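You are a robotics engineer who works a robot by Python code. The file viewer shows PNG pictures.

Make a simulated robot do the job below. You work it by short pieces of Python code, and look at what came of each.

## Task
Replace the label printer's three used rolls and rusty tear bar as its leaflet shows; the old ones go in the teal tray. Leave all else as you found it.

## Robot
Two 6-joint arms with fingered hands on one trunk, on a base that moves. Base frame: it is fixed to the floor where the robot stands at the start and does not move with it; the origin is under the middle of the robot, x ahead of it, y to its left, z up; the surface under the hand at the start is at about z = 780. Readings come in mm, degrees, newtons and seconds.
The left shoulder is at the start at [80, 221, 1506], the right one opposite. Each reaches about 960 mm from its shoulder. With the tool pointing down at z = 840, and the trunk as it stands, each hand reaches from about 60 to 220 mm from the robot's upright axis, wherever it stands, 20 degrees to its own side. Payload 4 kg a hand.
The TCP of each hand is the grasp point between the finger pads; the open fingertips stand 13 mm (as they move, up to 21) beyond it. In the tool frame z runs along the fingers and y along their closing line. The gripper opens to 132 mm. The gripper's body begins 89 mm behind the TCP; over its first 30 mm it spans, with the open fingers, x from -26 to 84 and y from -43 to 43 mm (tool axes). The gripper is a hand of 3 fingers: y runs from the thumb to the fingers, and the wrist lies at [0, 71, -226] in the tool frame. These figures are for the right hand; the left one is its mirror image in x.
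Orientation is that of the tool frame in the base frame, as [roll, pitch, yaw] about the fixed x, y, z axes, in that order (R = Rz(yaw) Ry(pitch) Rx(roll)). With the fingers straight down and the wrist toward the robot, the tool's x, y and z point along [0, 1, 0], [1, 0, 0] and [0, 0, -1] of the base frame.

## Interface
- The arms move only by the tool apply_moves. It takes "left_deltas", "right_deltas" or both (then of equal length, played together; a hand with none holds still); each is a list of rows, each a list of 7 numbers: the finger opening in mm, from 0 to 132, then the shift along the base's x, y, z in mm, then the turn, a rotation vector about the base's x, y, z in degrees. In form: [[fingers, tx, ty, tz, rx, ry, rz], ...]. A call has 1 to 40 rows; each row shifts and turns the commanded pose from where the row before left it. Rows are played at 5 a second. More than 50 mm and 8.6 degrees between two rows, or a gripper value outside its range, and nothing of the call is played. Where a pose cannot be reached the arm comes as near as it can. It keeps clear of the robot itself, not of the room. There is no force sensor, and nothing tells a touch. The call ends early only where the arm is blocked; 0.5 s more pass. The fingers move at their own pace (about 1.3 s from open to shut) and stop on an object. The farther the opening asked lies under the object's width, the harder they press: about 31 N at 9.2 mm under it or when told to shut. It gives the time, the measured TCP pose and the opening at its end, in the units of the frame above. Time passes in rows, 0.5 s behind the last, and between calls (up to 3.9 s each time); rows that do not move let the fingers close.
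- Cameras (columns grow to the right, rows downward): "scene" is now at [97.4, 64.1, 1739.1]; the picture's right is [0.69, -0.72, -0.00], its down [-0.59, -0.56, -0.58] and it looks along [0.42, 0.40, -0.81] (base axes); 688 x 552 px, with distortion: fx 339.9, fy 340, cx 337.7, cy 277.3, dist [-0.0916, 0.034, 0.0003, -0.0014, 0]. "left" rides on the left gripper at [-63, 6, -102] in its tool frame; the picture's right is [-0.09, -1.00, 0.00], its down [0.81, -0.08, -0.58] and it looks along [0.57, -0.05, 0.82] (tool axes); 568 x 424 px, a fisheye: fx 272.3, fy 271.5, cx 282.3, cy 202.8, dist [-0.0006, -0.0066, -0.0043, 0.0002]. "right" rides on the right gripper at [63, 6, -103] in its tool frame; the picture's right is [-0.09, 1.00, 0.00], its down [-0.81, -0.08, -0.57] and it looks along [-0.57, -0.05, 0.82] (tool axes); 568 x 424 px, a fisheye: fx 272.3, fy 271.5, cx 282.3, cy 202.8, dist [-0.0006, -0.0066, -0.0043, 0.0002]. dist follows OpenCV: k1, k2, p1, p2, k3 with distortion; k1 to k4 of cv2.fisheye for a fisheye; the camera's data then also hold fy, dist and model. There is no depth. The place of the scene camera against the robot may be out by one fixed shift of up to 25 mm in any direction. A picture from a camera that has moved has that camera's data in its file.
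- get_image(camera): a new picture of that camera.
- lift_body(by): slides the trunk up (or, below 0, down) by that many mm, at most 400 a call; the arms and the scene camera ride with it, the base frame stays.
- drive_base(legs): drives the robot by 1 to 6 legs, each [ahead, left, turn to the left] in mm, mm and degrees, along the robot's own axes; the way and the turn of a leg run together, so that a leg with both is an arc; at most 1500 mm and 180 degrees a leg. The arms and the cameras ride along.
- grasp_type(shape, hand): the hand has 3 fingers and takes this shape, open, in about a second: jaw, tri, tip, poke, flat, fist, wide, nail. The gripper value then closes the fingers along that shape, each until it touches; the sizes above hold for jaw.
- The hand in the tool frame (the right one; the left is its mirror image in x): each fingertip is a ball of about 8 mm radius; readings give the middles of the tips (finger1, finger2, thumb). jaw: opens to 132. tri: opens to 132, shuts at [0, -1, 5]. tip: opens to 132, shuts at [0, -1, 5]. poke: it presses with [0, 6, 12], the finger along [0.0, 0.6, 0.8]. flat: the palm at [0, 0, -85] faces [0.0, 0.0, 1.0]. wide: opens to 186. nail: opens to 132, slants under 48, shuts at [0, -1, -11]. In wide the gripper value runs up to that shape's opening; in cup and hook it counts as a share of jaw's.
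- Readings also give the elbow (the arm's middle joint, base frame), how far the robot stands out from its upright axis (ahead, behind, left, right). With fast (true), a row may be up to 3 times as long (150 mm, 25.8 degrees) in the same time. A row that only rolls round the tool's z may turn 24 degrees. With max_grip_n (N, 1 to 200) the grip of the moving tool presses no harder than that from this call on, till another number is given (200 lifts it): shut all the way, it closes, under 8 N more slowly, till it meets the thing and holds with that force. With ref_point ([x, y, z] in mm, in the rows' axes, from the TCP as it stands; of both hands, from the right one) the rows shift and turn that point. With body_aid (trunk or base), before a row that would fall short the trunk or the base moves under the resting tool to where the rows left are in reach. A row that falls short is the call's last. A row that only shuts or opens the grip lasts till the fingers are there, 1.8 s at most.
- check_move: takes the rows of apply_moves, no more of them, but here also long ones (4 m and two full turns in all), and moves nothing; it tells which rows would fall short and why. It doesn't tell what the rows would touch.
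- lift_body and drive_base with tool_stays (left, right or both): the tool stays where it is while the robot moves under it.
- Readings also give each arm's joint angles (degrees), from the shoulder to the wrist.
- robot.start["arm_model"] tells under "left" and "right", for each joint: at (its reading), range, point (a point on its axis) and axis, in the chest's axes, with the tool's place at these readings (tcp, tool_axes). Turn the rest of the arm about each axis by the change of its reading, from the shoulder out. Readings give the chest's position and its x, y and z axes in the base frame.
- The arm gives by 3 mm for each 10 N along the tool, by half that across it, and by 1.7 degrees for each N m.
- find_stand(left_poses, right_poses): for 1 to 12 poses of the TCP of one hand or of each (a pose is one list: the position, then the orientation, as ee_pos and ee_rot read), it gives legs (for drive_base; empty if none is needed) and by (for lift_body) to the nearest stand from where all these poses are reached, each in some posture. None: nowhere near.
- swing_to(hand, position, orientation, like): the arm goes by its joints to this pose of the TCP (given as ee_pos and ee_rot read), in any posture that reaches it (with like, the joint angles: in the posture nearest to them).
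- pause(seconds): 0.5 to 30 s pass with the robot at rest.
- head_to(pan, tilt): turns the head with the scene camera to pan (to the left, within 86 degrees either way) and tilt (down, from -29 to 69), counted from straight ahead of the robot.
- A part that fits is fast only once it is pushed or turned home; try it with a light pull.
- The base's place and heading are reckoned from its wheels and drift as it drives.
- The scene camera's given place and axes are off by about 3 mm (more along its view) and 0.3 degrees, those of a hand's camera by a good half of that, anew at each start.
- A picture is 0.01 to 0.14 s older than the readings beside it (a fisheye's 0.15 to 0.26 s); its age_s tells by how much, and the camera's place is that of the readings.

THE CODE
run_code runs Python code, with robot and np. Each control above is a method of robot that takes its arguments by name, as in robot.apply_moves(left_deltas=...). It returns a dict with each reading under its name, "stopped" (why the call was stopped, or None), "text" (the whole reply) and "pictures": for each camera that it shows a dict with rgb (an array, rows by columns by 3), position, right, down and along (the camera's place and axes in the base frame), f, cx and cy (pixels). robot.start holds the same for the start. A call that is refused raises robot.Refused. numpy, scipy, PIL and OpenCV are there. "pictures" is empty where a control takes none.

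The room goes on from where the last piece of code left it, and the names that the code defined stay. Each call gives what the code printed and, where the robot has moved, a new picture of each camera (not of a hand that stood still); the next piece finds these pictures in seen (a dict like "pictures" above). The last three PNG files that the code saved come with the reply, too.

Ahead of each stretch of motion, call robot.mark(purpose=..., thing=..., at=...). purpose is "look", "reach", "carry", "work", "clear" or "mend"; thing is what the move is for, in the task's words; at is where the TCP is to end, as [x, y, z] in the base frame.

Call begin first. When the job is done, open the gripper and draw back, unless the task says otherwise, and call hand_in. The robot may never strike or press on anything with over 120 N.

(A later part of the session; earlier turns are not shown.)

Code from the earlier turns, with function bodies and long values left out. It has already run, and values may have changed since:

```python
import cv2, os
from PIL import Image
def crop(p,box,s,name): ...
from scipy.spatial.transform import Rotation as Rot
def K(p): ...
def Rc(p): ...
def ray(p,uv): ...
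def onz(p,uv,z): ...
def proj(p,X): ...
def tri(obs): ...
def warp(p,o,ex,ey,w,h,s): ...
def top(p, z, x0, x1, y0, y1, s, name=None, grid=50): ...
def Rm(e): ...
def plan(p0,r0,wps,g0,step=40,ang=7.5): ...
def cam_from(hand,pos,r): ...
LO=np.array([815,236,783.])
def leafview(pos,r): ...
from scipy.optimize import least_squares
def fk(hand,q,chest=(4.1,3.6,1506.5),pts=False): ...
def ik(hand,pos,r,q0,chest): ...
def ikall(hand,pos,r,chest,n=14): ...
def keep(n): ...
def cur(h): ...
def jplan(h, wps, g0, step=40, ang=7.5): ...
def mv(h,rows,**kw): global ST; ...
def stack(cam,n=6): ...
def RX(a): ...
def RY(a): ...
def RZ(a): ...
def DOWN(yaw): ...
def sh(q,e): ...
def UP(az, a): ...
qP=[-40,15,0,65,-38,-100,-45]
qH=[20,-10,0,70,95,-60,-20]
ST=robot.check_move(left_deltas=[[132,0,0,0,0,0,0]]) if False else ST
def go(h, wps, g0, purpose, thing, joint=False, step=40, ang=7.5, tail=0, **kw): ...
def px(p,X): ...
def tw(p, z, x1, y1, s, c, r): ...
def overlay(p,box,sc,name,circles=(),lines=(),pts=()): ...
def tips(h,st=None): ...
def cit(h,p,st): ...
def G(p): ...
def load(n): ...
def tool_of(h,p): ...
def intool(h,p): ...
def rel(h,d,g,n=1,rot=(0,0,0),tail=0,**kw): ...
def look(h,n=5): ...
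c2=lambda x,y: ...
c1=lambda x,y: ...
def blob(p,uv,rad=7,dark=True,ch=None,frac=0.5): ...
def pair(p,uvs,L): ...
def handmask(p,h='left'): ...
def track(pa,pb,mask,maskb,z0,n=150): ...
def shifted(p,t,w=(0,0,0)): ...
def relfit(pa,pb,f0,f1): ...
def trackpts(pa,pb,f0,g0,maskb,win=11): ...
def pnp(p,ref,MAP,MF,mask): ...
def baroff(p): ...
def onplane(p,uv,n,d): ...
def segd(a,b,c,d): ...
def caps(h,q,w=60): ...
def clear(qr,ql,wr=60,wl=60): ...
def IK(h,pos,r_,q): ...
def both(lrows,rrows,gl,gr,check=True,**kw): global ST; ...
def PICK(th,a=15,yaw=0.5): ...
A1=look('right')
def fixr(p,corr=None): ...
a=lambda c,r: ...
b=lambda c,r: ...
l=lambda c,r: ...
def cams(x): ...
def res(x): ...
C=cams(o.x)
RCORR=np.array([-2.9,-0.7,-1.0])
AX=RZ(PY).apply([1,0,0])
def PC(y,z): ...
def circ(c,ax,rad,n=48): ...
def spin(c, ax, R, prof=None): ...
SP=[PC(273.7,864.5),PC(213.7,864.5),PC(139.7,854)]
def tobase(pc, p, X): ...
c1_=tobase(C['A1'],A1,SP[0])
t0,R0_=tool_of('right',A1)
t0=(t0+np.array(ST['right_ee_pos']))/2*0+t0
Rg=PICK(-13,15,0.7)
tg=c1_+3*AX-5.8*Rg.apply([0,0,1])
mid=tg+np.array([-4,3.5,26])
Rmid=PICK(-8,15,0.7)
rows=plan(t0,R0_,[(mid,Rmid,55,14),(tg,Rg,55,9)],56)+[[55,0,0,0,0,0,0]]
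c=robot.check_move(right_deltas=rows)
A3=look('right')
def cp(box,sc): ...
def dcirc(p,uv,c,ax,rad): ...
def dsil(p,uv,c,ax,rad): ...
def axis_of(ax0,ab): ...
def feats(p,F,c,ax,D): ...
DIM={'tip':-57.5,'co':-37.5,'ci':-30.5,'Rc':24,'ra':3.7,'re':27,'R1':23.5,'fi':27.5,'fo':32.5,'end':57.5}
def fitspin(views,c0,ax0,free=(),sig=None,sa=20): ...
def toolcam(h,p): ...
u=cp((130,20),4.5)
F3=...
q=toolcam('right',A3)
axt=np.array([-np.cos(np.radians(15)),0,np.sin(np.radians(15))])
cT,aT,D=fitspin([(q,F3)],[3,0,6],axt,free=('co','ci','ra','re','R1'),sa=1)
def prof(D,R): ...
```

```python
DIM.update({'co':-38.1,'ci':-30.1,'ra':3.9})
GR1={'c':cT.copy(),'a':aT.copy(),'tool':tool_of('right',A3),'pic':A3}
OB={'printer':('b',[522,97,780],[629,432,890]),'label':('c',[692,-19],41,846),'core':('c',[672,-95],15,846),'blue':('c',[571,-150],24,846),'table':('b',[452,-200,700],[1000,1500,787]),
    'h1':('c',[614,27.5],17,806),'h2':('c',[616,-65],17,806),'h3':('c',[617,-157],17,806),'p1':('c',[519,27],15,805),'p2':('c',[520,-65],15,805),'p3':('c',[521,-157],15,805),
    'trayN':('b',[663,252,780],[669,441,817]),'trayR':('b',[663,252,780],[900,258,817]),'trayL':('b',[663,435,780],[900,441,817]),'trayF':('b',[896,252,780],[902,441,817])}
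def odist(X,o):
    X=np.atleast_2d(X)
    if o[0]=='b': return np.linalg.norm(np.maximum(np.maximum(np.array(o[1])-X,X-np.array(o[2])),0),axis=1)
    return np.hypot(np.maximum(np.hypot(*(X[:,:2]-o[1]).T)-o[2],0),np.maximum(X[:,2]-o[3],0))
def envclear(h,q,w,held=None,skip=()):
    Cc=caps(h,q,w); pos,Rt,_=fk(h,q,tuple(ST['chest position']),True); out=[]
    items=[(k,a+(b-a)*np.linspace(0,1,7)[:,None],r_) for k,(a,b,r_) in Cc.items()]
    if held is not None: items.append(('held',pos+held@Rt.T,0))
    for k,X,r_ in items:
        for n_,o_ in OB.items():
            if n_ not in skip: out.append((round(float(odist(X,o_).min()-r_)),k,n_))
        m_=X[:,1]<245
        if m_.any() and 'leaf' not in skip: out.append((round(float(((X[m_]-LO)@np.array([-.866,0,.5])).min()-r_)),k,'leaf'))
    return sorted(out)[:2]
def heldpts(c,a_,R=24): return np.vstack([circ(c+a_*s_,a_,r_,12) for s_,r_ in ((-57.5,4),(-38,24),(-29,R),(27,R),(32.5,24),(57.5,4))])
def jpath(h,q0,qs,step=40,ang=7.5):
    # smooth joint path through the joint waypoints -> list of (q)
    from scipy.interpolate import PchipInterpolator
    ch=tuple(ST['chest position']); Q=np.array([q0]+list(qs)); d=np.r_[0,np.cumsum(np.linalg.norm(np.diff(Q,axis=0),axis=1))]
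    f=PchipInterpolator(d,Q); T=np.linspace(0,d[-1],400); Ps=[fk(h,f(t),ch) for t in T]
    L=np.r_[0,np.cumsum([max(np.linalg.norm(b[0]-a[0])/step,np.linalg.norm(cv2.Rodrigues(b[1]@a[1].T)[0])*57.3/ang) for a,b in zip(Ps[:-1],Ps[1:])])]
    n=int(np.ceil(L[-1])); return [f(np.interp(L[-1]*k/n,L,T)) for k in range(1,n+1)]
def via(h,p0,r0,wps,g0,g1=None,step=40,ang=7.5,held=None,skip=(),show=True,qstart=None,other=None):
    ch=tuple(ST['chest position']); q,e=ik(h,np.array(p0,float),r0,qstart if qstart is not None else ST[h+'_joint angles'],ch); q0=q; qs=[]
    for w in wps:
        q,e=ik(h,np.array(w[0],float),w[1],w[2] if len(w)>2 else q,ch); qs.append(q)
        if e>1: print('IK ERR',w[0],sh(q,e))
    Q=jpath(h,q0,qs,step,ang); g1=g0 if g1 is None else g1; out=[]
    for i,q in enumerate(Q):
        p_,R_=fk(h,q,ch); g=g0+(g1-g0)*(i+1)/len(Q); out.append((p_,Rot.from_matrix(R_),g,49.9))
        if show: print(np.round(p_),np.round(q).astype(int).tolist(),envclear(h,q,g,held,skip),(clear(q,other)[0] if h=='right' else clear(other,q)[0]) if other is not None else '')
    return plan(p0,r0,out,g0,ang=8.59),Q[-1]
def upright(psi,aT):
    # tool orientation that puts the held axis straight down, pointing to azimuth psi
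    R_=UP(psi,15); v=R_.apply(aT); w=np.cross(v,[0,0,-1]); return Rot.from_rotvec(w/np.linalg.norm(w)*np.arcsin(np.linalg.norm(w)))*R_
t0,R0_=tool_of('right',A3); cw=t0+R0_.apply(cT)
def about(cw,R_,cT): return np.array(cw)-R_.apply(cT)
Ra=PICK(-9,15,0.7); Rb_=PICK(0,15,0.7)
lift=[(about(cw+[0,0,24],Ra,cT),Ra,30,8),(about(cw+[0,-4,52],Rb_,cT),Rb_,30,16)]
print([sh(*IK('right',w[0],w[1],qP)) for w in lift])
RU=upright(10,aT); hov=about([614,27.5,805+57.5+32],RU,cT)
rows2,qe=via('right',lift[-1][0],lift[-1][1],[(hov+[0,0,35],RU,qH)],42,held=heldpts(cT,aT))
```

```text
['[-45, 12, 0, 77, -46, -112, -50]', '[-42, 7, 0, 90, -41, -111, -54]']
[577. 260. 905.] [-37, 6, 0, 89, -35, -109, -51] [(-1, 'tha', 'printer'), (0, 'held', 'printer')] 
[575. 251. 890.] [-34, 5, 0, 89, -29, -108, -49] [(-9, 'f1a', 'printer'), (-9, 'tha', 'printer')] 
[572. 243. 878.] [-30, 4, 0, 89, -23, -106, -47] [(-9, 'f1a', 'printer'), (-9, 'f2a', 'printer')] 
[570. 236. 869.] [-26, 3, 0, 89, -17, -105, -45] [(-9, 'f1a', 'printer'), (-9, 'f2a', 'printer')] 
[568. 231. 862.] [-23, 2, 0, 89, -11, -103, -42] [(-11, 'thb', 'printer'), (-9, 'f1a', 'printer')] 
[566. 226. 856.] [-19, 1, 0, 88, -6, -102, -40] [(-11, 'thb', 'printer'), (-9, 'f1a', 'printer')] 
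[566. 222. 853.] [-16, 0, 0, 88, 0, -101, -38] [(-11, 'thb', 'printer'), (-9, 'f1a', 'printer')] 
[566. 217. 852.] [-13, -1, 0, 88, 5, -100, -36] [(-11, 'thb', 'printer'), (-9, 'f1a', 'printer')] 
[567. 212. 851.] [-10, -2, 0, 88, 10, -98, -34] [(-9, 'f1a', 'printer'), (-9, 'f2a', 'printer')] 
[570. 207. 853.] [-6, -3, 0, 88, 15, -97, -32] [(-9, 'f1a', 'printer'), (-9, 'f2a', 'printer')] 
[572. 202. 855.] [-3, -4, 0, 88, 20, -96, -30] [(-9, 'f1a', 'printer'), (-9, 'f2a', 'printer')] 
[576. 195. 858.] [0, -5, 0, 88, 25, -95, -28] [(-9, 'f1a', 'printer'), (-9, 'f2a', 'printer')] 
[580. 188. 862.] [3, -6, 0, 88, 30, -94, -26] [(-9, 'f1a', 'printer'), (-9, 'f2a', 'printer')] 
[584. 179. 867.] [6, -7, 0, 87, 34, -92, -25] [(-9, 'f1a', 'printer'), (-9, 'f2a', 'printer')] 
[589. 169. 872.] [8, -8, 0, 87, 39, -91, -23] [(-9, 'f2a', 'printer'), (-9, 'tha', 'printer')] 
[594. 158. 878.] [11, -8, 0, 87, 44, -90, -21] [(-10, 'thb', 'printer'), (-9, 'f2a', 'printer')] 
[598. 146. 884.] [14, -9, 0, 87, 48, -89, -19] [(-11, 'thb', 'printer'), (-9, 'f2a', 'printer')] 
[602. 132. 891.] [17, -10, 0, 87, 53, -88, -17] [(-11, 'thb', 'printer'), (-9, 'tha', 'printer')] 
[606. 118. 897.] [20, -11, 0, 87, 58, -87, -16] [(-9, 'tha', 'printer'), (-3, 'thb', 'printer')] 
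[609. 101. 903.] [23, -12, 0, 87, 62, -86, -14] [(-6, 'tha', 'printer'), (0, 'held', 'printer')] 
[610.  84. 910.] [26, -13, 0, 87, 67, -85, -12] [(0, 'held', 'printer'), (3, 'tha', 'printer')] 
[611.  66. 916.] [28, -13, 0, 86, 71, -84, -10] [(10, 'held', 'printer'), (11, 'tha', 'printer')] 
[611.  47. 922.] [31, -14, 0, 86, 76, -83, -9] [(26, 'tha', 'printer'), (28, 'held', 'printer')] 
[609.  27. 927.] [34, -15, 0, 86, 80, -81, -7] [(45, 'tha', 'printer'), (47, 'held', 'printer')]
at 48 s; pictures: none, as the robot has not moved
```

```python
from scipy.interpolate import PchipInterpolator
from scipy.spatial.transform import Slerp
def arc(h,poss,r0,r1,g0,g1=None,qs=None,q0=None,ease=None,step=40,ang=7.5,held=None,skip=(),show=True,other=None):
    # position: smooth curve through poss; orientation: from the joint blend qs=(qa,qb) or slerp
    ch=tuple(ST['chest position']); Pp=np.array(poss,float); d=np.r_[0,np.cumsum(np.linalg.norm(np.diff(Pp,axis=0),axis=1))]; d/=d[-1]
    fp=PchipInterpolator(d,Pp); fe=PchipInterpolator(*ease) if ease else (lambda t:t)
    if qs is not None:
        qa,_=ik(h,Pp[0],r0,qs[0],ch); qb,_=ik(h,Pp[-1],r1,qs[1],ch); fr=lambda t: Rot.from_matrix(fk(h,qa+(qb-qa)*fe(t),ch)[1]); q=qa
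    else:
        sl=Slerp([0,1],Rot.concatenate([r0,r1])); fr=lambda t: sl(float(np.clip(fe(t),0,1))); q=np.array(q0 if q0 is not None else ST[h+'_joint angles'],float)
    T=np.linspace(0,1,200); Ps=[(fp(t),fr(t)) for t in T]
    L=np.r_[0,np.cumsum([max(np.linalg.norm(b[0]-a[0])/step,(b[1]*a[1].inv()).magnitude()*57.3/ang) for a,b in zip(Ps[:-1],Ps[1:])])]
    n=int(np.ceil(L[-1])); out=[]; Q=[]; g1=g0 if g1 is None else g1
    for k in range(1,n+1):
        t=np.interp(L[-1]*k/n,L,T); p_,R_=(fp(t),fr(t)) if k<n else (Pp[-1],r1); g=g0+(g1-g0)*k/n
        q,e=ik(h,p_,R_,q,ch); Q.append(q); out.append((p_,R_,g,49.9))
        oq=None if other is None else (other[min(k-1,len(other)-1)] if isinstance(other,list) else other)
        if show: print(np.round(p_),sh(q,e),envclear(h,q,max(g,40),held,skip)[0],(clear(q,oq)[0] if h=='right' else clear(oq,q)[0]) if oq is not None else '')
    return plan(Pp[0],r0,out,g0,ang=8.59),Q
rows2,Q=arc('right',[lift[-1][0],[580,235,930],[595,150,950],[608,60,935],hov],lift[-1][1],RU,30,qs=(qP,qH),held=heldpts(cT,aT),step=35)
```

```text
[579. 257. 926.] [-37, 6, 0, 92, -35, -112, -55] (5, 'held', 'printer') 
[580. 243. 928.] [-32, 5, 0, 95, -30, -113, -55] (6, 'held', 'printer') 
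[580. 230. 931.] [-27, 5, 0, 97, -24, -114, -54] (8, 'held', 'printer') 
[582. 217. 935.] [-22, 4, 0, 98, -18, -115, -53] (11, 'held', 'printer') 
[584. 205. 938.] [-18, 3, 0, 99, -12, -115, -52] ERR 4 (11, 'held', 'printer') 
[586. 193. 942.] [-13, 3, 0, 99, -7, -115, -50] ERR 7 (11, 'held', 'printer') 
[589. 182. 945.] [-9, 2, 0, 100, -1, -115, -48] ERR 9 (12, 'held', 'printer') 
[591. 170. 948.] [-4, 2, 0, 100, 4, -115, -45] ERR 10 (13, 'held', 'printer') 
[593. 159. 950.] [0, 1, 0, 99, 10, -115, -42] ERR 10 (14, 'held', 'printer') 
[595. 148. 950.] [4, 1, 0, 99, 15, -115, -40] ERR 8 (16, 'held', 'printer') 
[597. 137. 950.] [7, 0, 0, 98, 20, -115, -37] ERR 4 (17, 'held', 'printer') 
[599. 126. 949.] [11, 0, 0, 97, 25, -115, -34] (17, 'held', 'printer') 
[601. 114. 948.] [15, -1, 0, 96, 30, -114, -31] (15, 'held', 'printer') 
[603. 103. 946.] [18, -2, 0, 95, 34, -112, -29] (16, 'held', 'printer') 
[604.  93. 944.] [21, -3, 0, 94, 39, -110, -26] (14, 'held', 'printer') 
[606.  82. 942.] [24, -4, 0, 93, 43, -108, -24] (14, 'held', 'printer') 
[607.  73. 939.] [27, -5, 0, 92, 48, -106, -21] (17, 'held', 'printer') 
[608.  64. 937.] [29, -6, 0, 90, 52, -103, -19] (22, 'held', 'printer') 
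[608.  57. 933.] [31, -7, 0, 89, 56, -101, -17] (27, 'held', 'printer') 
[609.  50. 928.] [32, -9, 0, 88, 61, -97, -15] (28, 'tha', 'printer') 
[609.  43. 921.] [33, -10, 0, 86, 65, -93, -14] (27, 'tha', 'printer') 
[609.  37. 912.] [34, -11, 0, 83, 70, -89, -13] (27, 'tha', 'printer') 
[609.  32. 902.] [34, -12, 0, 80, 75, -85, -13] (25, 'thb', 'printer') 
[609.  27. 892.] [34, -12, 0, 77, 81, -80, -13] (21, 'thb', 'printer')
at 48 s; pictures: none, as the robot has not moved
```

```python
import inspect
def arc(h,poss,r0,r1,g0,g1=None,qs=None,q0=None,ease=None,step=40,ang=7.5,held=None,skip=(),show=True,other=None,bump=None):
    ch=tuple(ST['chest position']); Pp=np.array(poss,float); d=np.r_[0,np.cumsum(np.linalg.norm(np.diff(Pp,axis=0),axis=1))]; d/=d[-1]
    fp=PchipInterpolator(d,Pp); fe=PchipInterpolator(*ease) if ease else (lambda t:t); bump=np.zeros(7) if bump is None else np.array(bump,float)
    if qs is not None:
        qa,_=ik(h,Pp[0],r0,qs[0],ch); qb,_=ik(h,Pp[-1],r1,qs[1],ch); fr=lambda t: Rot.from_matrix(fk(h,qa+(qb-qa)*fe(t)+bump*np.sin(np.pi*fe(t)),ch)[1]); q=qa
    else:
        sl=Slerp([0,1],Rot.concatenate([r0,r1])); fr=lambda t: sl(float(np.clip(fe(t),0,1))); q=np.array(q0 if q0 is not None else ST[h+'_joint angles'],float)
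    T=np.linspace(0,1,200); Ps=[(fp(t),fr(t)) for t in T]
    L=np.r_[0,np.cumsum([max(np.linalg.norm(b[0]-a[0])/step,(b[1]*a[1].inv()).magnitude()*57.3/ang) for a,b in zip(Ps[:-1],Ps[1:])])]
    n=int(np.ceil(L[-1])); out=[]; Q=[]; g1=g0 if g1 is None else g1; worst=[]
    for k in range(1,n+1):
        t=np.interp(L[-1]*k/n,L,T); p_,R_=(fp(t),fr(t)) if k<n else (Pp[-1],r1); g=g0+(g1-g0)*k/n
        q,e=ik(h,p_,R_,q,ch); Q.append(q); out.append((p_,R_,g,49.9))
        oq=None if other is None else (other[min(k-1,len(other)-1)] if isinstance(other,list) else other)
        ec=envclear(h,q,max(g,40),held,skip)[0]; oc=(clear(q,oq)[0] if h=='right' else clear(oq,q)[0]) if oq is not None else None
        worst.append((e,ec,oc,abs(q[5]),abs(q[6])))
        if show: print(np.round(p_),sh(q,e),ec,oc or '')
    print(h,n,'rows; ik err %.1f'%max(w[0] for w in worst),'env',min(w[1] for w in worst),'arms',min(w[2] for w in worst) if other is not None else '','j6 %.0f j7 %.0f'%(max(w[3] for w in worst),max(w[4] for w in worst)))
    return plan(Pp[0],r0,out,g0,ang=8.59),Q
rows2,Q=arc('right',[lift[-1][0],[580,235,932],[595,150,952],[606,60,938],hov],lift[-1][1],RU,30,qs=(qP,qH),held=heldpts(cT,aT),step=35,bump=[0,0,0,0,0,12,0],show=False)
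rows1=plan(t0,R0_,lift,30)
c=robot.check_move(right_deltas=rows1+rows2); print(len(rows1+rows2),c['text'])
if 'short' not in c['text']:
    robot.mark(purpose='carry',thing='used ribbon roll on its spindle',at=list(map(float,hov)))
    mv('right',rows1); A4=look('right',3); print(ST['right_fingertips'])
```

```text
right 24 rows; ik err 0.0 env (7, 'held', 'printer') arms  j6 110 j7 55
30 every row is in reach
right fingertips at the last pose, as now bent (base frame): [[623.0, 0.0, 901.0], [616.0, -1.0, 878.0], [607.0, 55.0, 891.0]]
right t 50.2 [578.3, 271.9, 922.0] [-179.9, 15.1, -179.3] w 41.5 q [-41.8, 6.5, 0.0, 90.1, -41.4, -110.7, -53.7]
[[12.0, 29.6, 5.8], [-12.8, 28.1, 4.7], [0.0, -27.0, 2.5]]
at 50 s; pictures: scene, right
```

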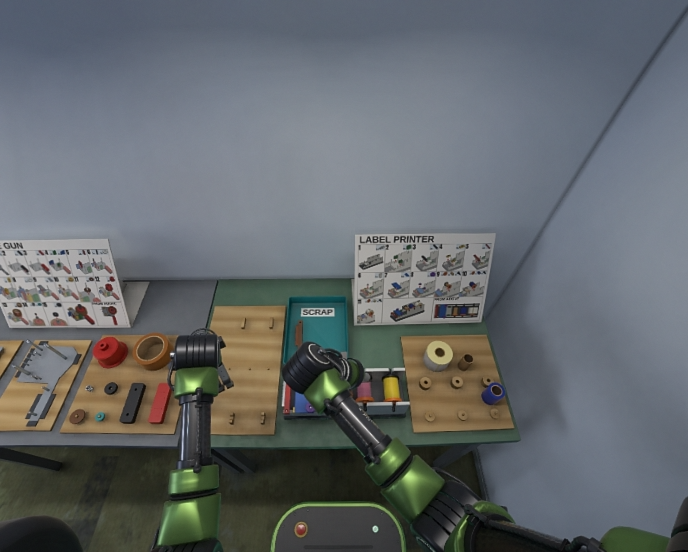

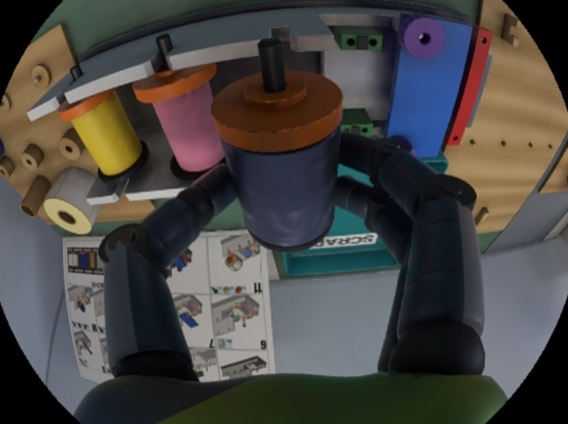

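```python
pl,rl=cur('left'); ql=np.array(ST['left_joint angles'])
WATCH=(np.array([668,165,920.]),DOWN(-110))
lr,QL=arc('left',[pl,[625,400,945],WATCH[0]],rl,WATCH[1],70,64,show=False,step=36)
delay=len(rows2)-len(lr); print(delay)
QLs=[ql]*delay+QL
print(min(clear(a_,b_)[0] for a_,b_ in zip(Q,QLs)))
robot.mark(purpose='carry',thing='used ribbon roll on its spindle',at=list(map(float,hov)))
both([[70,0,0,0,0,0,0]]*delay+lr+[[64,0,0,0,0,0,0]],rows2,64,30)
A5=look('right'); L5=look('left'); print(ST['right_fingertips'])
crop(A5,(130,20,440,380),3.5,'a.png'); crop(L5,(190,110,400,340),5,'b.png')
```

```text
left 12 rows; ik err 0.0 env (16, 'f2a', 'printer') arms  j6 66 j7 158
12
(88, 'tha', 'f2a')
left t 56.7 [666.5, 165.5, 922.9] [179.7, 0.1, -109.7] w 64.3 q [-37.8, 19.7, 0.0, 73.8, -14.1, -56.0, -157.8]
right t 56.7 [607.8, 28.1, 892.9] [-179.3, -73.6, 9.2] w 40.7 q [33.6, -13.0, 0.0, 78.6, 80.7, -80.4, -12.4]
[[12.3, 28.6, 5.2], [-12.4, 27.3, 4.9], [0.7, -29.3, 4.1]]
at 57 s; pictures: scene, right, left, a.png, b.png
```

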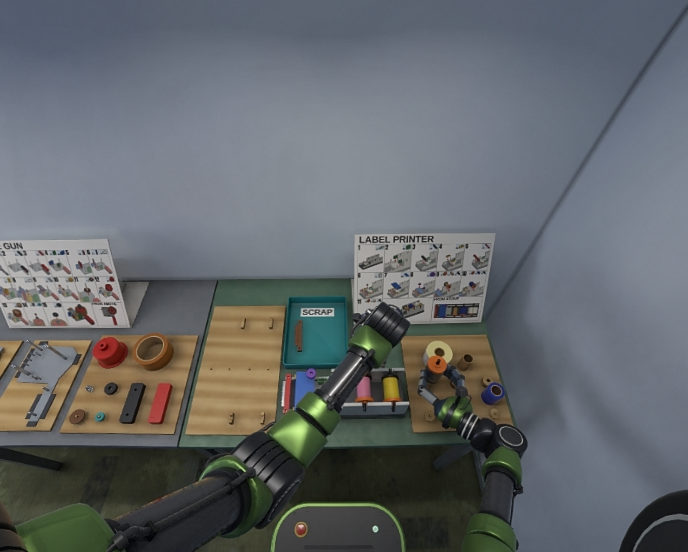

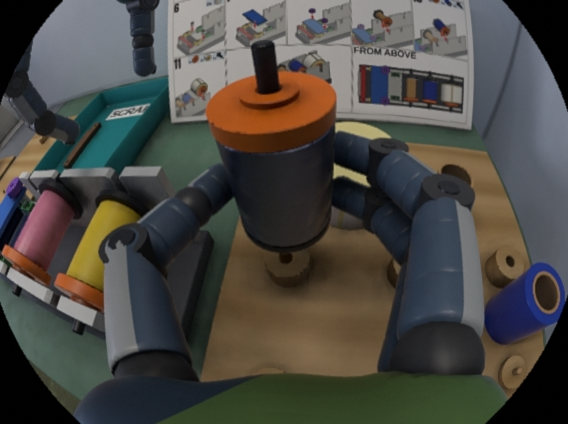

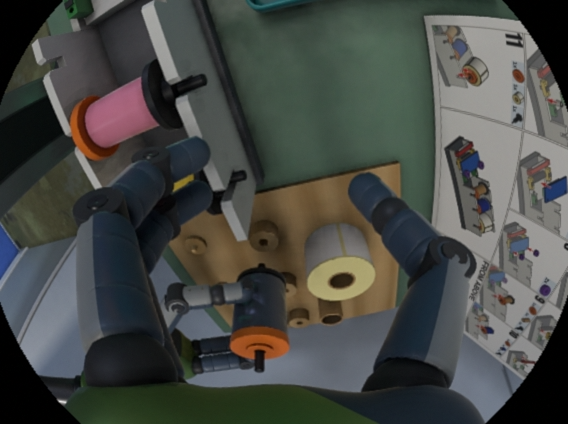

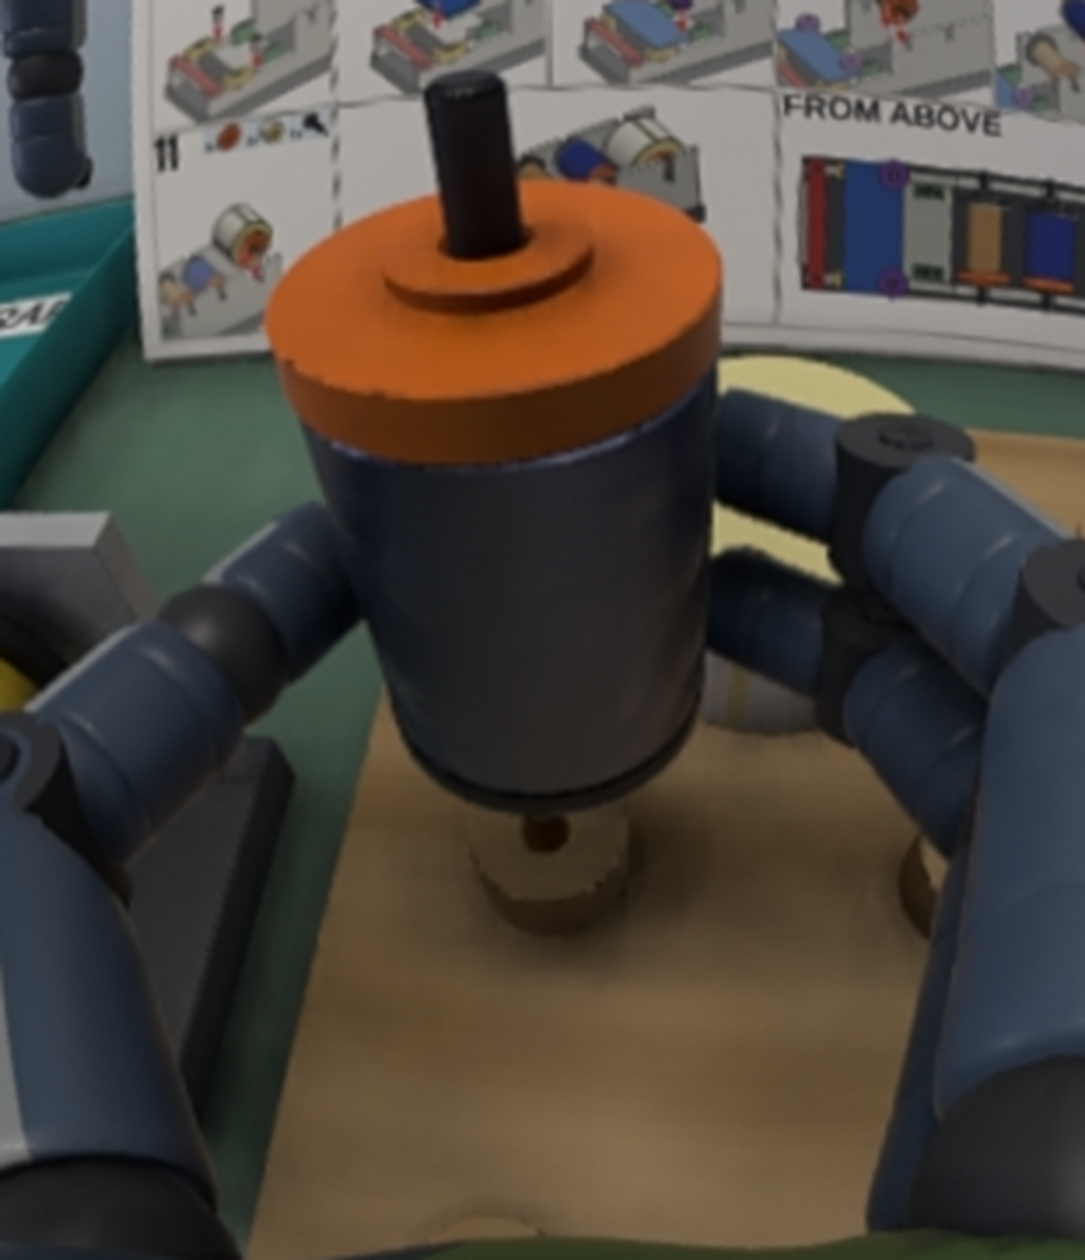

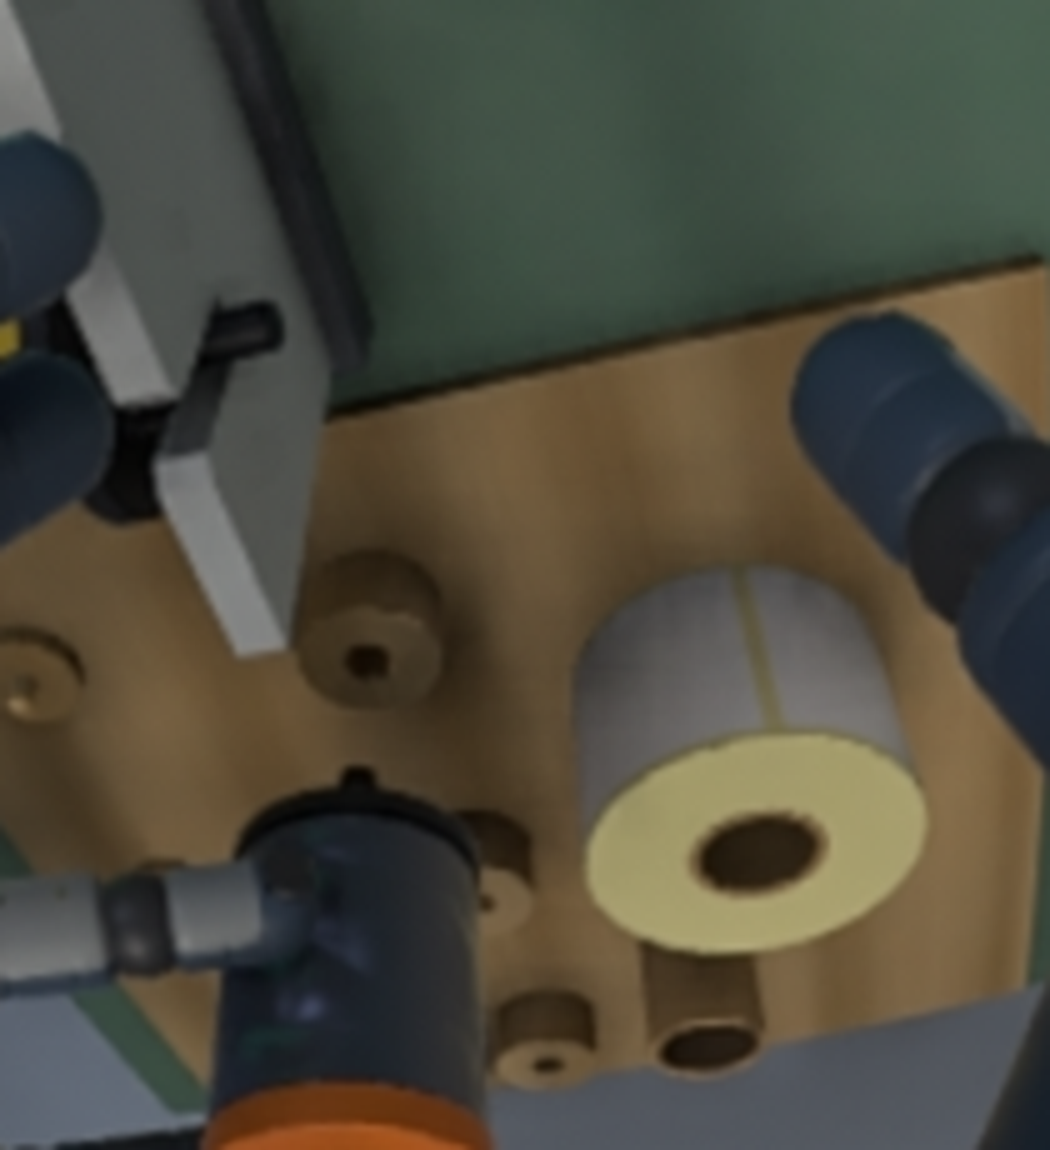

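```python
from scipy.ndimage import map_coordinates, gaussian_filter
def lab(p):
    if '_lab' not in p:
        im=(p['rgb']/255.)**0.8; p['_lab']=np.stack([gaussian_filter(im[...,i],0.5) for i in range(3)],-1)
    return p['_lab']
def snap(p,uv,nrm,w=3.0,thr=0.012):
    I=lab(p); ts=np.arange(-w-0.5,w+0.51,0.25); out=[];ok=[]
    for q,n in zip(uv,nrm):
        tg_=np.array([-n[1],n[0]]); v=0
        for o_ in (-1,0,1):
            X=q+ts[:,None]*n+o_*tg_; v=v+np.stack([map_coordinates(I[...,i],[X[:,1],X[:,0]],order=1,mode='nearest') for i in range(3)],-1)/3
        g=np.linalg.norm(v[4:]-v[:-4],axis=1); tt=ts[2:-2]; g2=g*np.exp(-0.5*(tt/(1.3*w))**2); i=g2.argmax()
        if 0<i<len(g)-1 and g[i]>thr:
            j=slice(max(i-3,0),i+4); wt=np.maximum(g[j]-0.6*g[i],0); out.append(q+n*(tt[j]*wt).sum()/wt.sum()); ok.append(True)
        else: out.append(q); ok.append(False)
    return np.array(out)[np.array(ok)]
def sample(p,kind,c,ax,s_,r_,rng):
    w=p['position']-c; e1=w-ax*(w@ax); dist=np.linalg.norm(e1); e1/=dist; e2=np.cross(ax,e1)
    if kind=='c':
        t=np.radians(np.concatenate([np.arange(a_,b_+1,max(8,60/r_)) for a_,b_ in rng])); f=lambda t: proj(p,c+ax*s_+r_*(np.cos(t)[:,None]*e1+np.sin(t)[:,None]*e2))
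        uv=f(t); d=f(t+0.01)-uv
    else:
        al=np.arccos(r_/dist); uv=[];d=[]
        for sg,s0,s1 in rng:
            S=np.arange(s0,s1+.1,3.)[:,None]; X=c+ax*S+r_*(np.cos(al)*e1+sg*np.sin(al)*e2); uv.append(proj(p,X)); d.append(proj(p,X+ax*.1)-uv[-1])
        uv=np.vstack(uv); d=np.vstack(d)
    d/=np.linalg.norm(d,axis=1,keepdims=True); return uv,np.c_[-d[:,1],d[:,0]]
def autoF(p,spec,c,ax,D,w):
    g=lambda v: D[v] if isinstance(v,str) else v; F=[]
    for kind,s_,r_,rng in spec:
        uv,n=sample(p,kind,c,ax,g(s_),g(r_),rng); uv=snap(p,uv,n,w)
        if len(uv): F.append((kind,s_,r_,uv))
    return F
def show(p,box,sc,name,lines=(),F=(),pts=()):
    im=overlay(p,box,sc,None,lines=lines,pts=pts)
    for f_ in F:
        for q in f_[3]: cv2.circle(im,tuple(np.round((q+0.5-np.array(box[:2]))*sc-0.5).astype(int).tolist()),2,(255,0,255),-1)
    if name: Image.fromarray(im).save(name)
    return im
def autofit(views,c,ax,free=(),ws=(5,3,2,1.5),sa=20,sig=None):
    D=dict(DIM)
    c0,ax0=np.array(c,float),np.array(ax,float)
    for w in ws:
        V=[(p,autoF(p,spec,c,ax,D,w)) for p,spec in views]
        import io,contextlib
        buf=io.StringIO()
        with contextlib.redirect_stdout(buf): c,ax,D=fitspin(V,c0,ax0,free,sig,sa)
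    print(buf.getvalue().strip()); return c,ax,D,[v[1] for v in V]
DIM.update({'ho':-40.6,'Rh':11})
SPEC_R=[('c','co','Rc',[(-150,150)]),('c','ci','Rc',[(-65,65)]),('c','tip','ra',[(100,260)]),('s',0,'ra',[(1,-55,-44),(-1,-55,-44)]),('s',0,'R1',[(1,-27,-20),(-1,-27,-15),(1,20,26),(-1,12,26)]),('c','fo','Rc',[(-60,60)])]
A5c=fixr(A5); t5,R5=tool_of('right',A5)
c5,a5,D5,F5=autofit([(A5c,SPEC_R)],t5+R5.apply(cT),R5.apply(aT),free=('ci','ra','R1','tip'))
print(c5,np.degrees(a5[:2]),R5.inv().apply(c5-t5))
show(A5c,(170,25,380,300),4.5,'a.png',spin(c5,a5,0,prof(D5,D5['R1'])),F5[0])
show(L5,(215,210,315,385),7,'b.png',spin(c5,a5,0,prof(D5,D5['R1'])));
```

```text
rms px 0.40861723472061284 sd [0.09 0.05 0.08 0.07 0.06] {'ci': np.float64(-30.58), 'ra': np.float64(3.78), 'R1': np.float64(23.76), 'tip': np.float64(-58.85)}
[613.72  30.27 892.08] [-1.57 -0.45] [ 1.79 -0.99  5.73]
at 57 s; pictures: a.png, b.png
```

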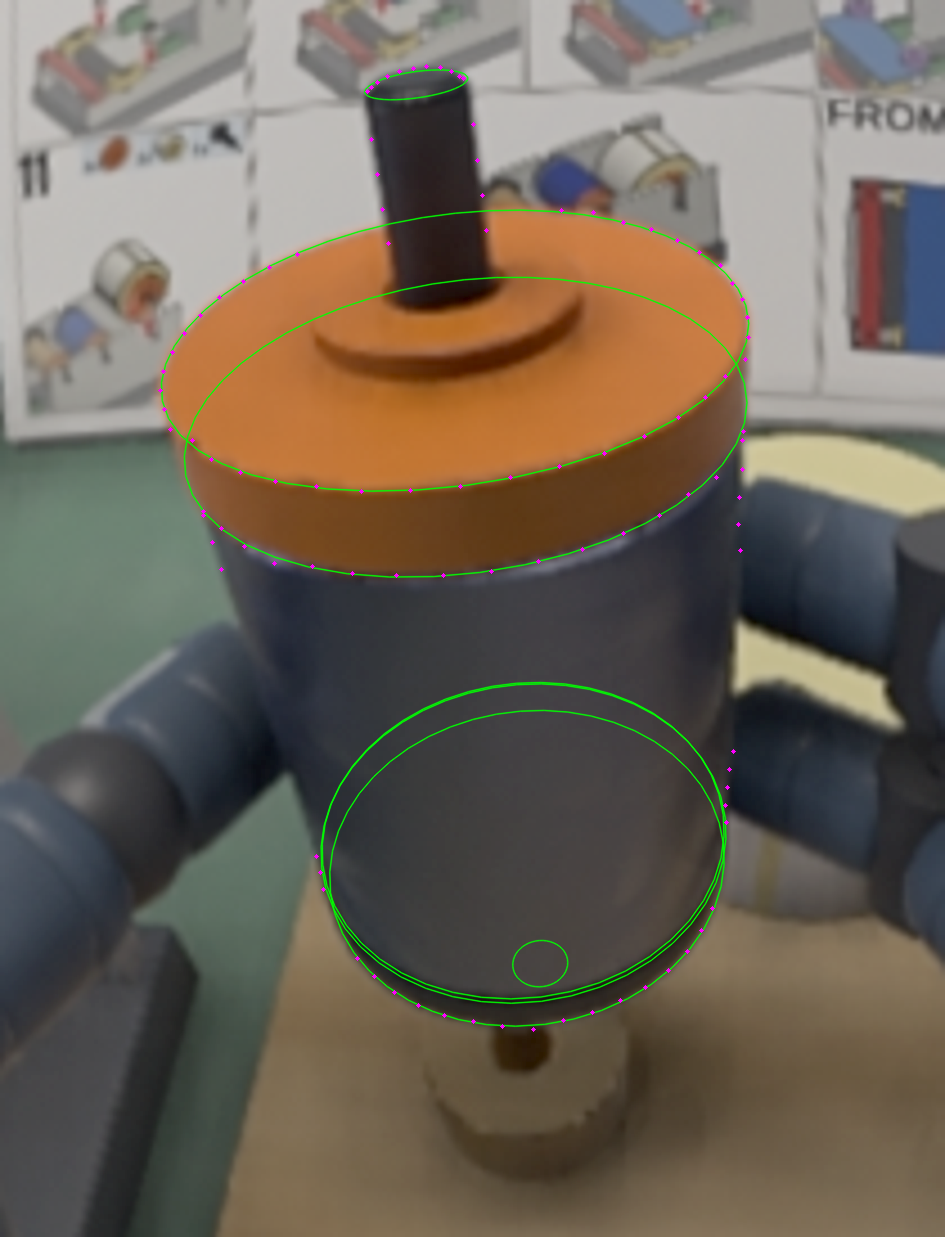

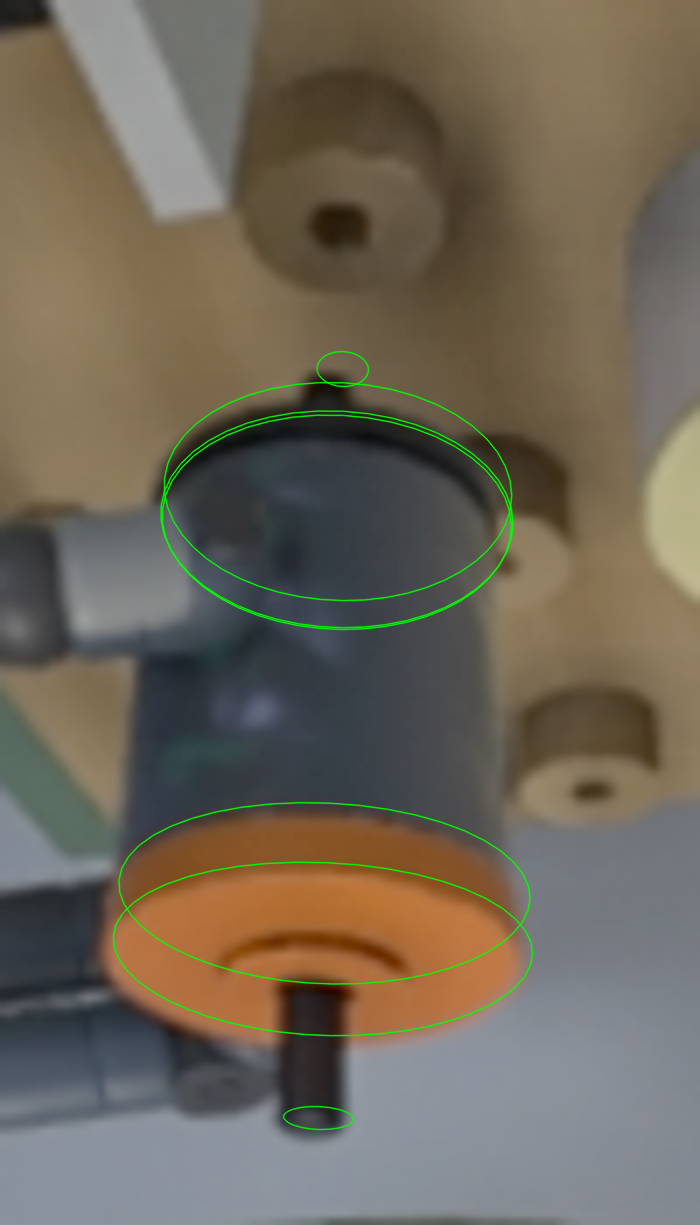

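```python
def joint(views,c,ax,free=(),ws=(4,3,2,1.5),sig=None,extra=None):
    # first camera fixed; the others may shift (2.5 mm, 0.15 deg)
    c0,ax0=np.array(c,float),np.array(ax,float); nf=len(free); nv=len(views)-1; x=np.zeros(5+nf+6*nv)
    def un(x):
        D=dict(DIM); D.update({k:DIM[k]+v for k,v in zip(free,x[5:5+nf])}); ps=[views[0][0]]+[shifted(views[i+1][0],x[5+nf+6*i:8+nf+6*i],x[8+nf+6*i:11+nf+6*i]) for i in range(nv)]
        return c0+x[:3],axis_of(ax0,x[3:5]),D,ps
    for v in views: lab(v[0])
    for w in ws:
        c,ax,D,ps=un(x); Fs=[autoF(p,v[1],c,ax,D,w) for p,v in zip(ps,views)]
        def res(x):
            c,ax,D,ps=un(x); out=[feats(p,F,c,ax,D)/0.4 for p,F in zip(ps,Fs)]+[x[:3]/20,x[3:5]/20,x[5:5+nf]/(np.array(sig) if sig else 1.0),x[5+nf:]/np.tile([2.5,2.5,2.5,.15,.15,.15],nv)]
            if extra:
                for uvs in extra: X,e=tri(list(zip(ps,map(np.array,uvs)))); out.append(np.concatenate([proj(p,X)[0]-np.array(u_) for p,u_ in zip(ps,uvs)])/0.3)
            return np.concatenate(out)
        o=least_squares(res,x,loss='soft_l1'); x=o.x
    c,ax,D,ps=un(x); print('rms',[round(float(np.sqrt(np.mean(feats(p,F,c,ax,D)**2))),2) for p,F in zip(ps,Fs)],{k:round(float(D[k]),2) for k in free},'cam',x[5+nf:])
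    return c,ax,D,ps,Fs
DIM.update({'ci':-30.6,'ra':3.8,'tip':-58.5,'R1':23.7})
SPEC_L=[('c','co','Rc',[(-150,150)]),('c','ci','Rc',[(-65,65)]),('c','tip','ra',[(100,260)]),('s',0,'ra',[(1,-55,-44),(-1,-55,-44)]),('s',0,'R1',[(1,-27,-10),(-1,-27,-10)]),('c','fo','Rc',[(-60,-20),(20,60)]),('c','end','ra',[(-50,50)]),('s',0,'ra',[(1,54,57),(-1,54,57)])]
hL=blob(L5,(263,242),6); h3L=blob(L5,(299,322.5),4); h3R=blob(A5,(510,260),7); print(hL,h3L,h3R)
c5,a5,D5,ps,Fs=joint([(A5c,SPEC_R),(L5,SPEC_L)],c5,a5,free=('ci','ra','R1','tip','fo','end'),sig=[1,1,1,1,2,2],extra=[(h3R,h3L)])
hR=cp((170,25),4.5)([(521,1047)])[0]
H1,e=tri([(ps[0],hR),(ps[1],hL)]); print('hole',H1,e,'h3',tri([(ps[0],h3R),(ps[1],h3L)]))
print('c',c5,'tilt',np.degrees(a5[:2]),'end',c5+a5*D5['end'])
L=spin(c5,a5,0,prof(D5,D5['R1']))+[circ(H1,[0,0,1],4.6),circ(H1,[0,0,1],17),circ(H1-[0,0,20],[0,0,1],17)]
show(ps[0],(230,190,345,300),9,'a.png',L,Fs[0]); show(ps[1],(215,210,315,385),7,'b.png',L,Fs[1]);
```

```text
[262.92 241.95] [299.21 322.54] [509.64 260.82]
rms [0.42, 0.28] {'ci': -30.63, 'ra': 3.67, 'R1': 23.55, 'tip': -58.9, 'fo': 31.54, 'end': 56.11} cam [ 0.65  2.24  0.67 -0.01 -0.54  0.05]
hole [613.34  34.76 806.05] [array([ 0.3, -0.3]), array([-0.2, -0.1])] h3 (array([ 615.88, -150.66,  805.64]), [array([-0.1,  0.1]), array([0.1, 0.1])])
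c [613.23  30.14 892.26] tilt [-1.83 -0.52] end [611.43  29.64 836.19]
at 57 s; pictures: a.png, b.png
```

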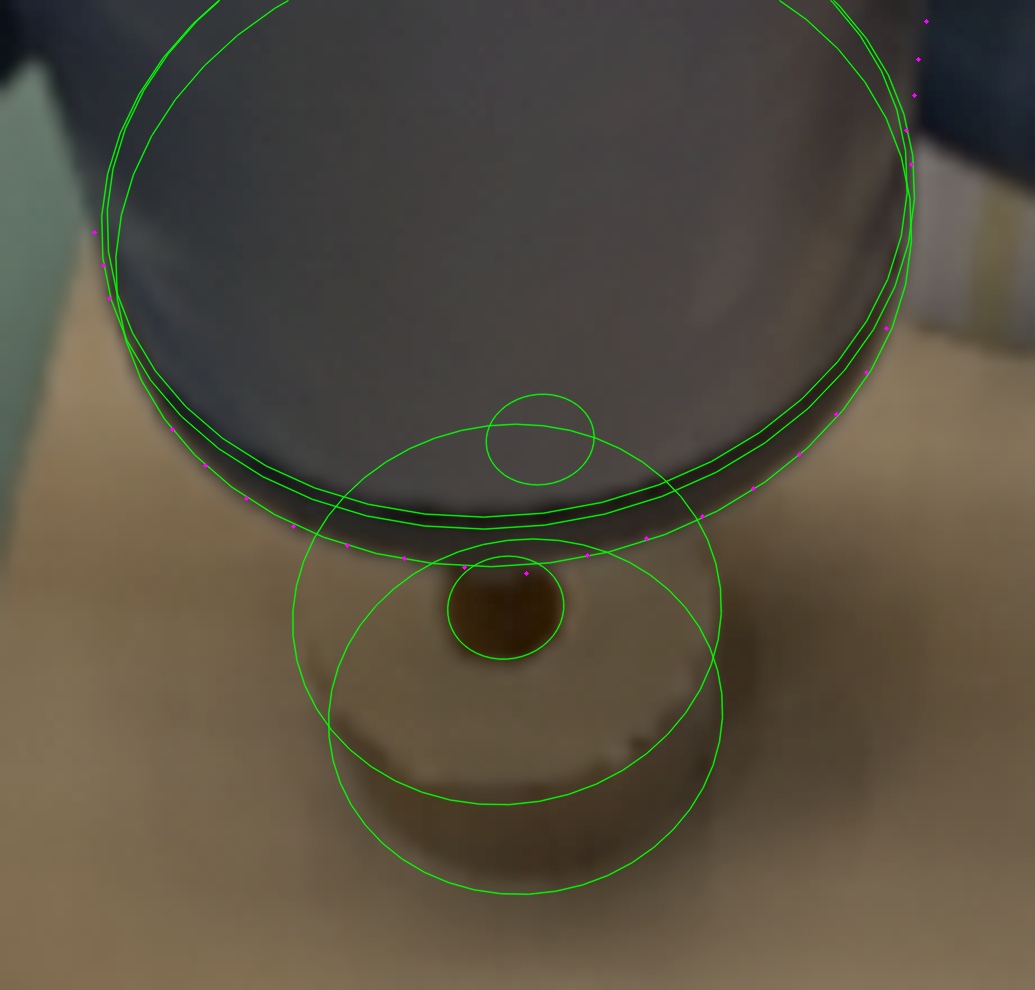

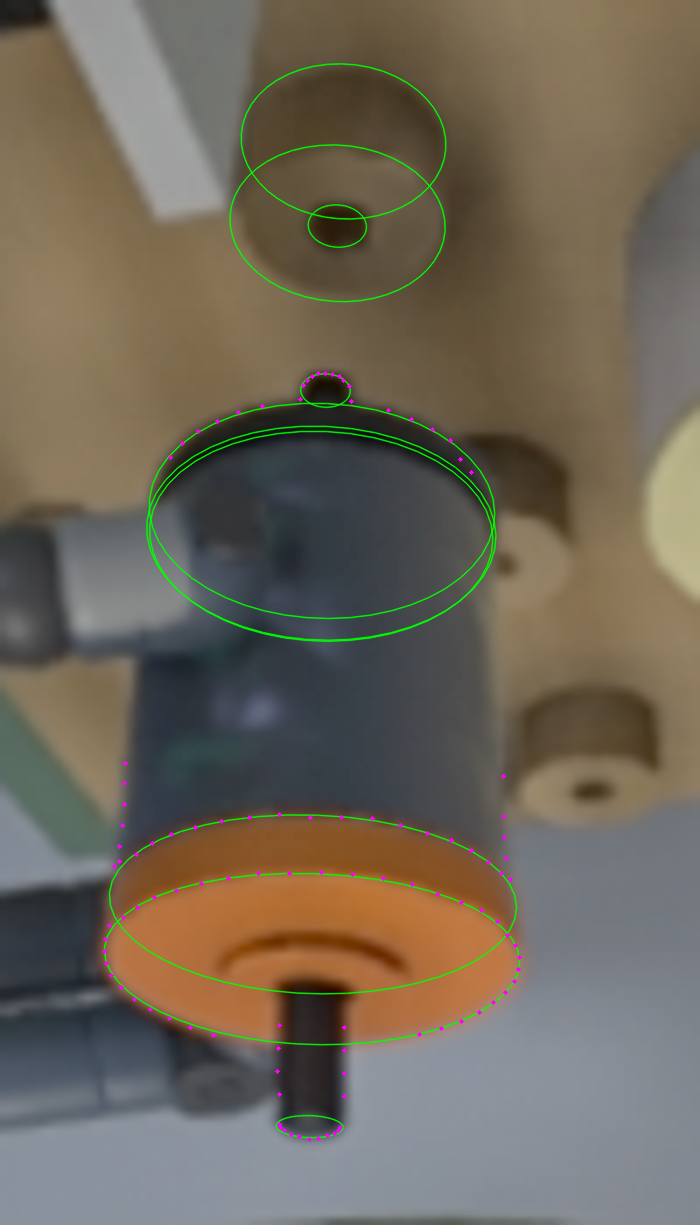

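```python
DIM.update({'ci':-30.6,'ra':3.7,'tip':-58.8,'R1':23.6,'fo':31.6,'end':56.2,'fi':26.8,'re':26.5})
def align(t,c,ax,s_,target,axt=(0,0,-1),k=1.0):
    # move that brings the point c+s*ax to target and ax to axt: TCP shift and rotation vector
    w=np.cross(ax,axt); rv=w/max(np.linalg.norm(w),1e-9)*np.degrees(np.arcsin(np.linalg.norm(w)))*k; R_=Rot.from_rotvec(rv,degrees=True)
    e=c+ax*s_; return np.array(target)+R_.apply(t-e)-t,rv
d,rv=align(t5,c5,a5,DIM['end'],H1+[0,0,4],k=0.9); print(d,rv)
robot.mark(purpose='carry',thing='used ribbon roll on its spindle',at=list(map(float,t5+d)))
rel('right',d,30,n=3,rot=rv,tail=1)
A6=look('right'); L6=look('left'); A6c=fixr(A6); t6,R6=tool_of('right',A6)
c6,a6,D6,ps6,Fs=joint([(A6c,SPEC_R),(L6,SPEC_L)],t6+R6.apply(R5.inv().apply(c5-t5)),R6.apply(R5.inv().apply(a5)),extra=[(blob(A6,px(A6c,[615.9,-150.7,805.6]),7),blob(L6,h3L,4))])
print(c6,np.degrees(a6[:2]),c6+a6*DIM['end'])
L=spin(c6,a6,0,prof(D6,D6['R1']))+[circ(H1,[0,0,1],4.6),circ(H1,[0,0,1],16),circ(H1-[0,0,19],[0,0,1],16)]
show(ps6[0],(230,190,345,300),9,'a.png',L,Fs[0]); show(ps6[1],(215,210,315,385),7,'b.png',L,Fs[1]);
```

```text
[  0.31   4.67 -26.18] [ 0.46 -1.65  0.  ]
right t 57.8 [608.3, 32.2, 865.4] [-178.2, -75.3, 8.3] w 40.7 q [33.0, -10.2, 0.0, 69.5, 83.6, -79.5, -19.7]
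rms [0.4, 0.35] {} cam [ 1.11  1.93 -0.4   0.27 -0.61 -0.01]
[614.88  35.3  865.92] [-0.13  0.15] [614.75  35.45 809.72]
at 58 s; pictures: scene, right, a.png, b.png
```

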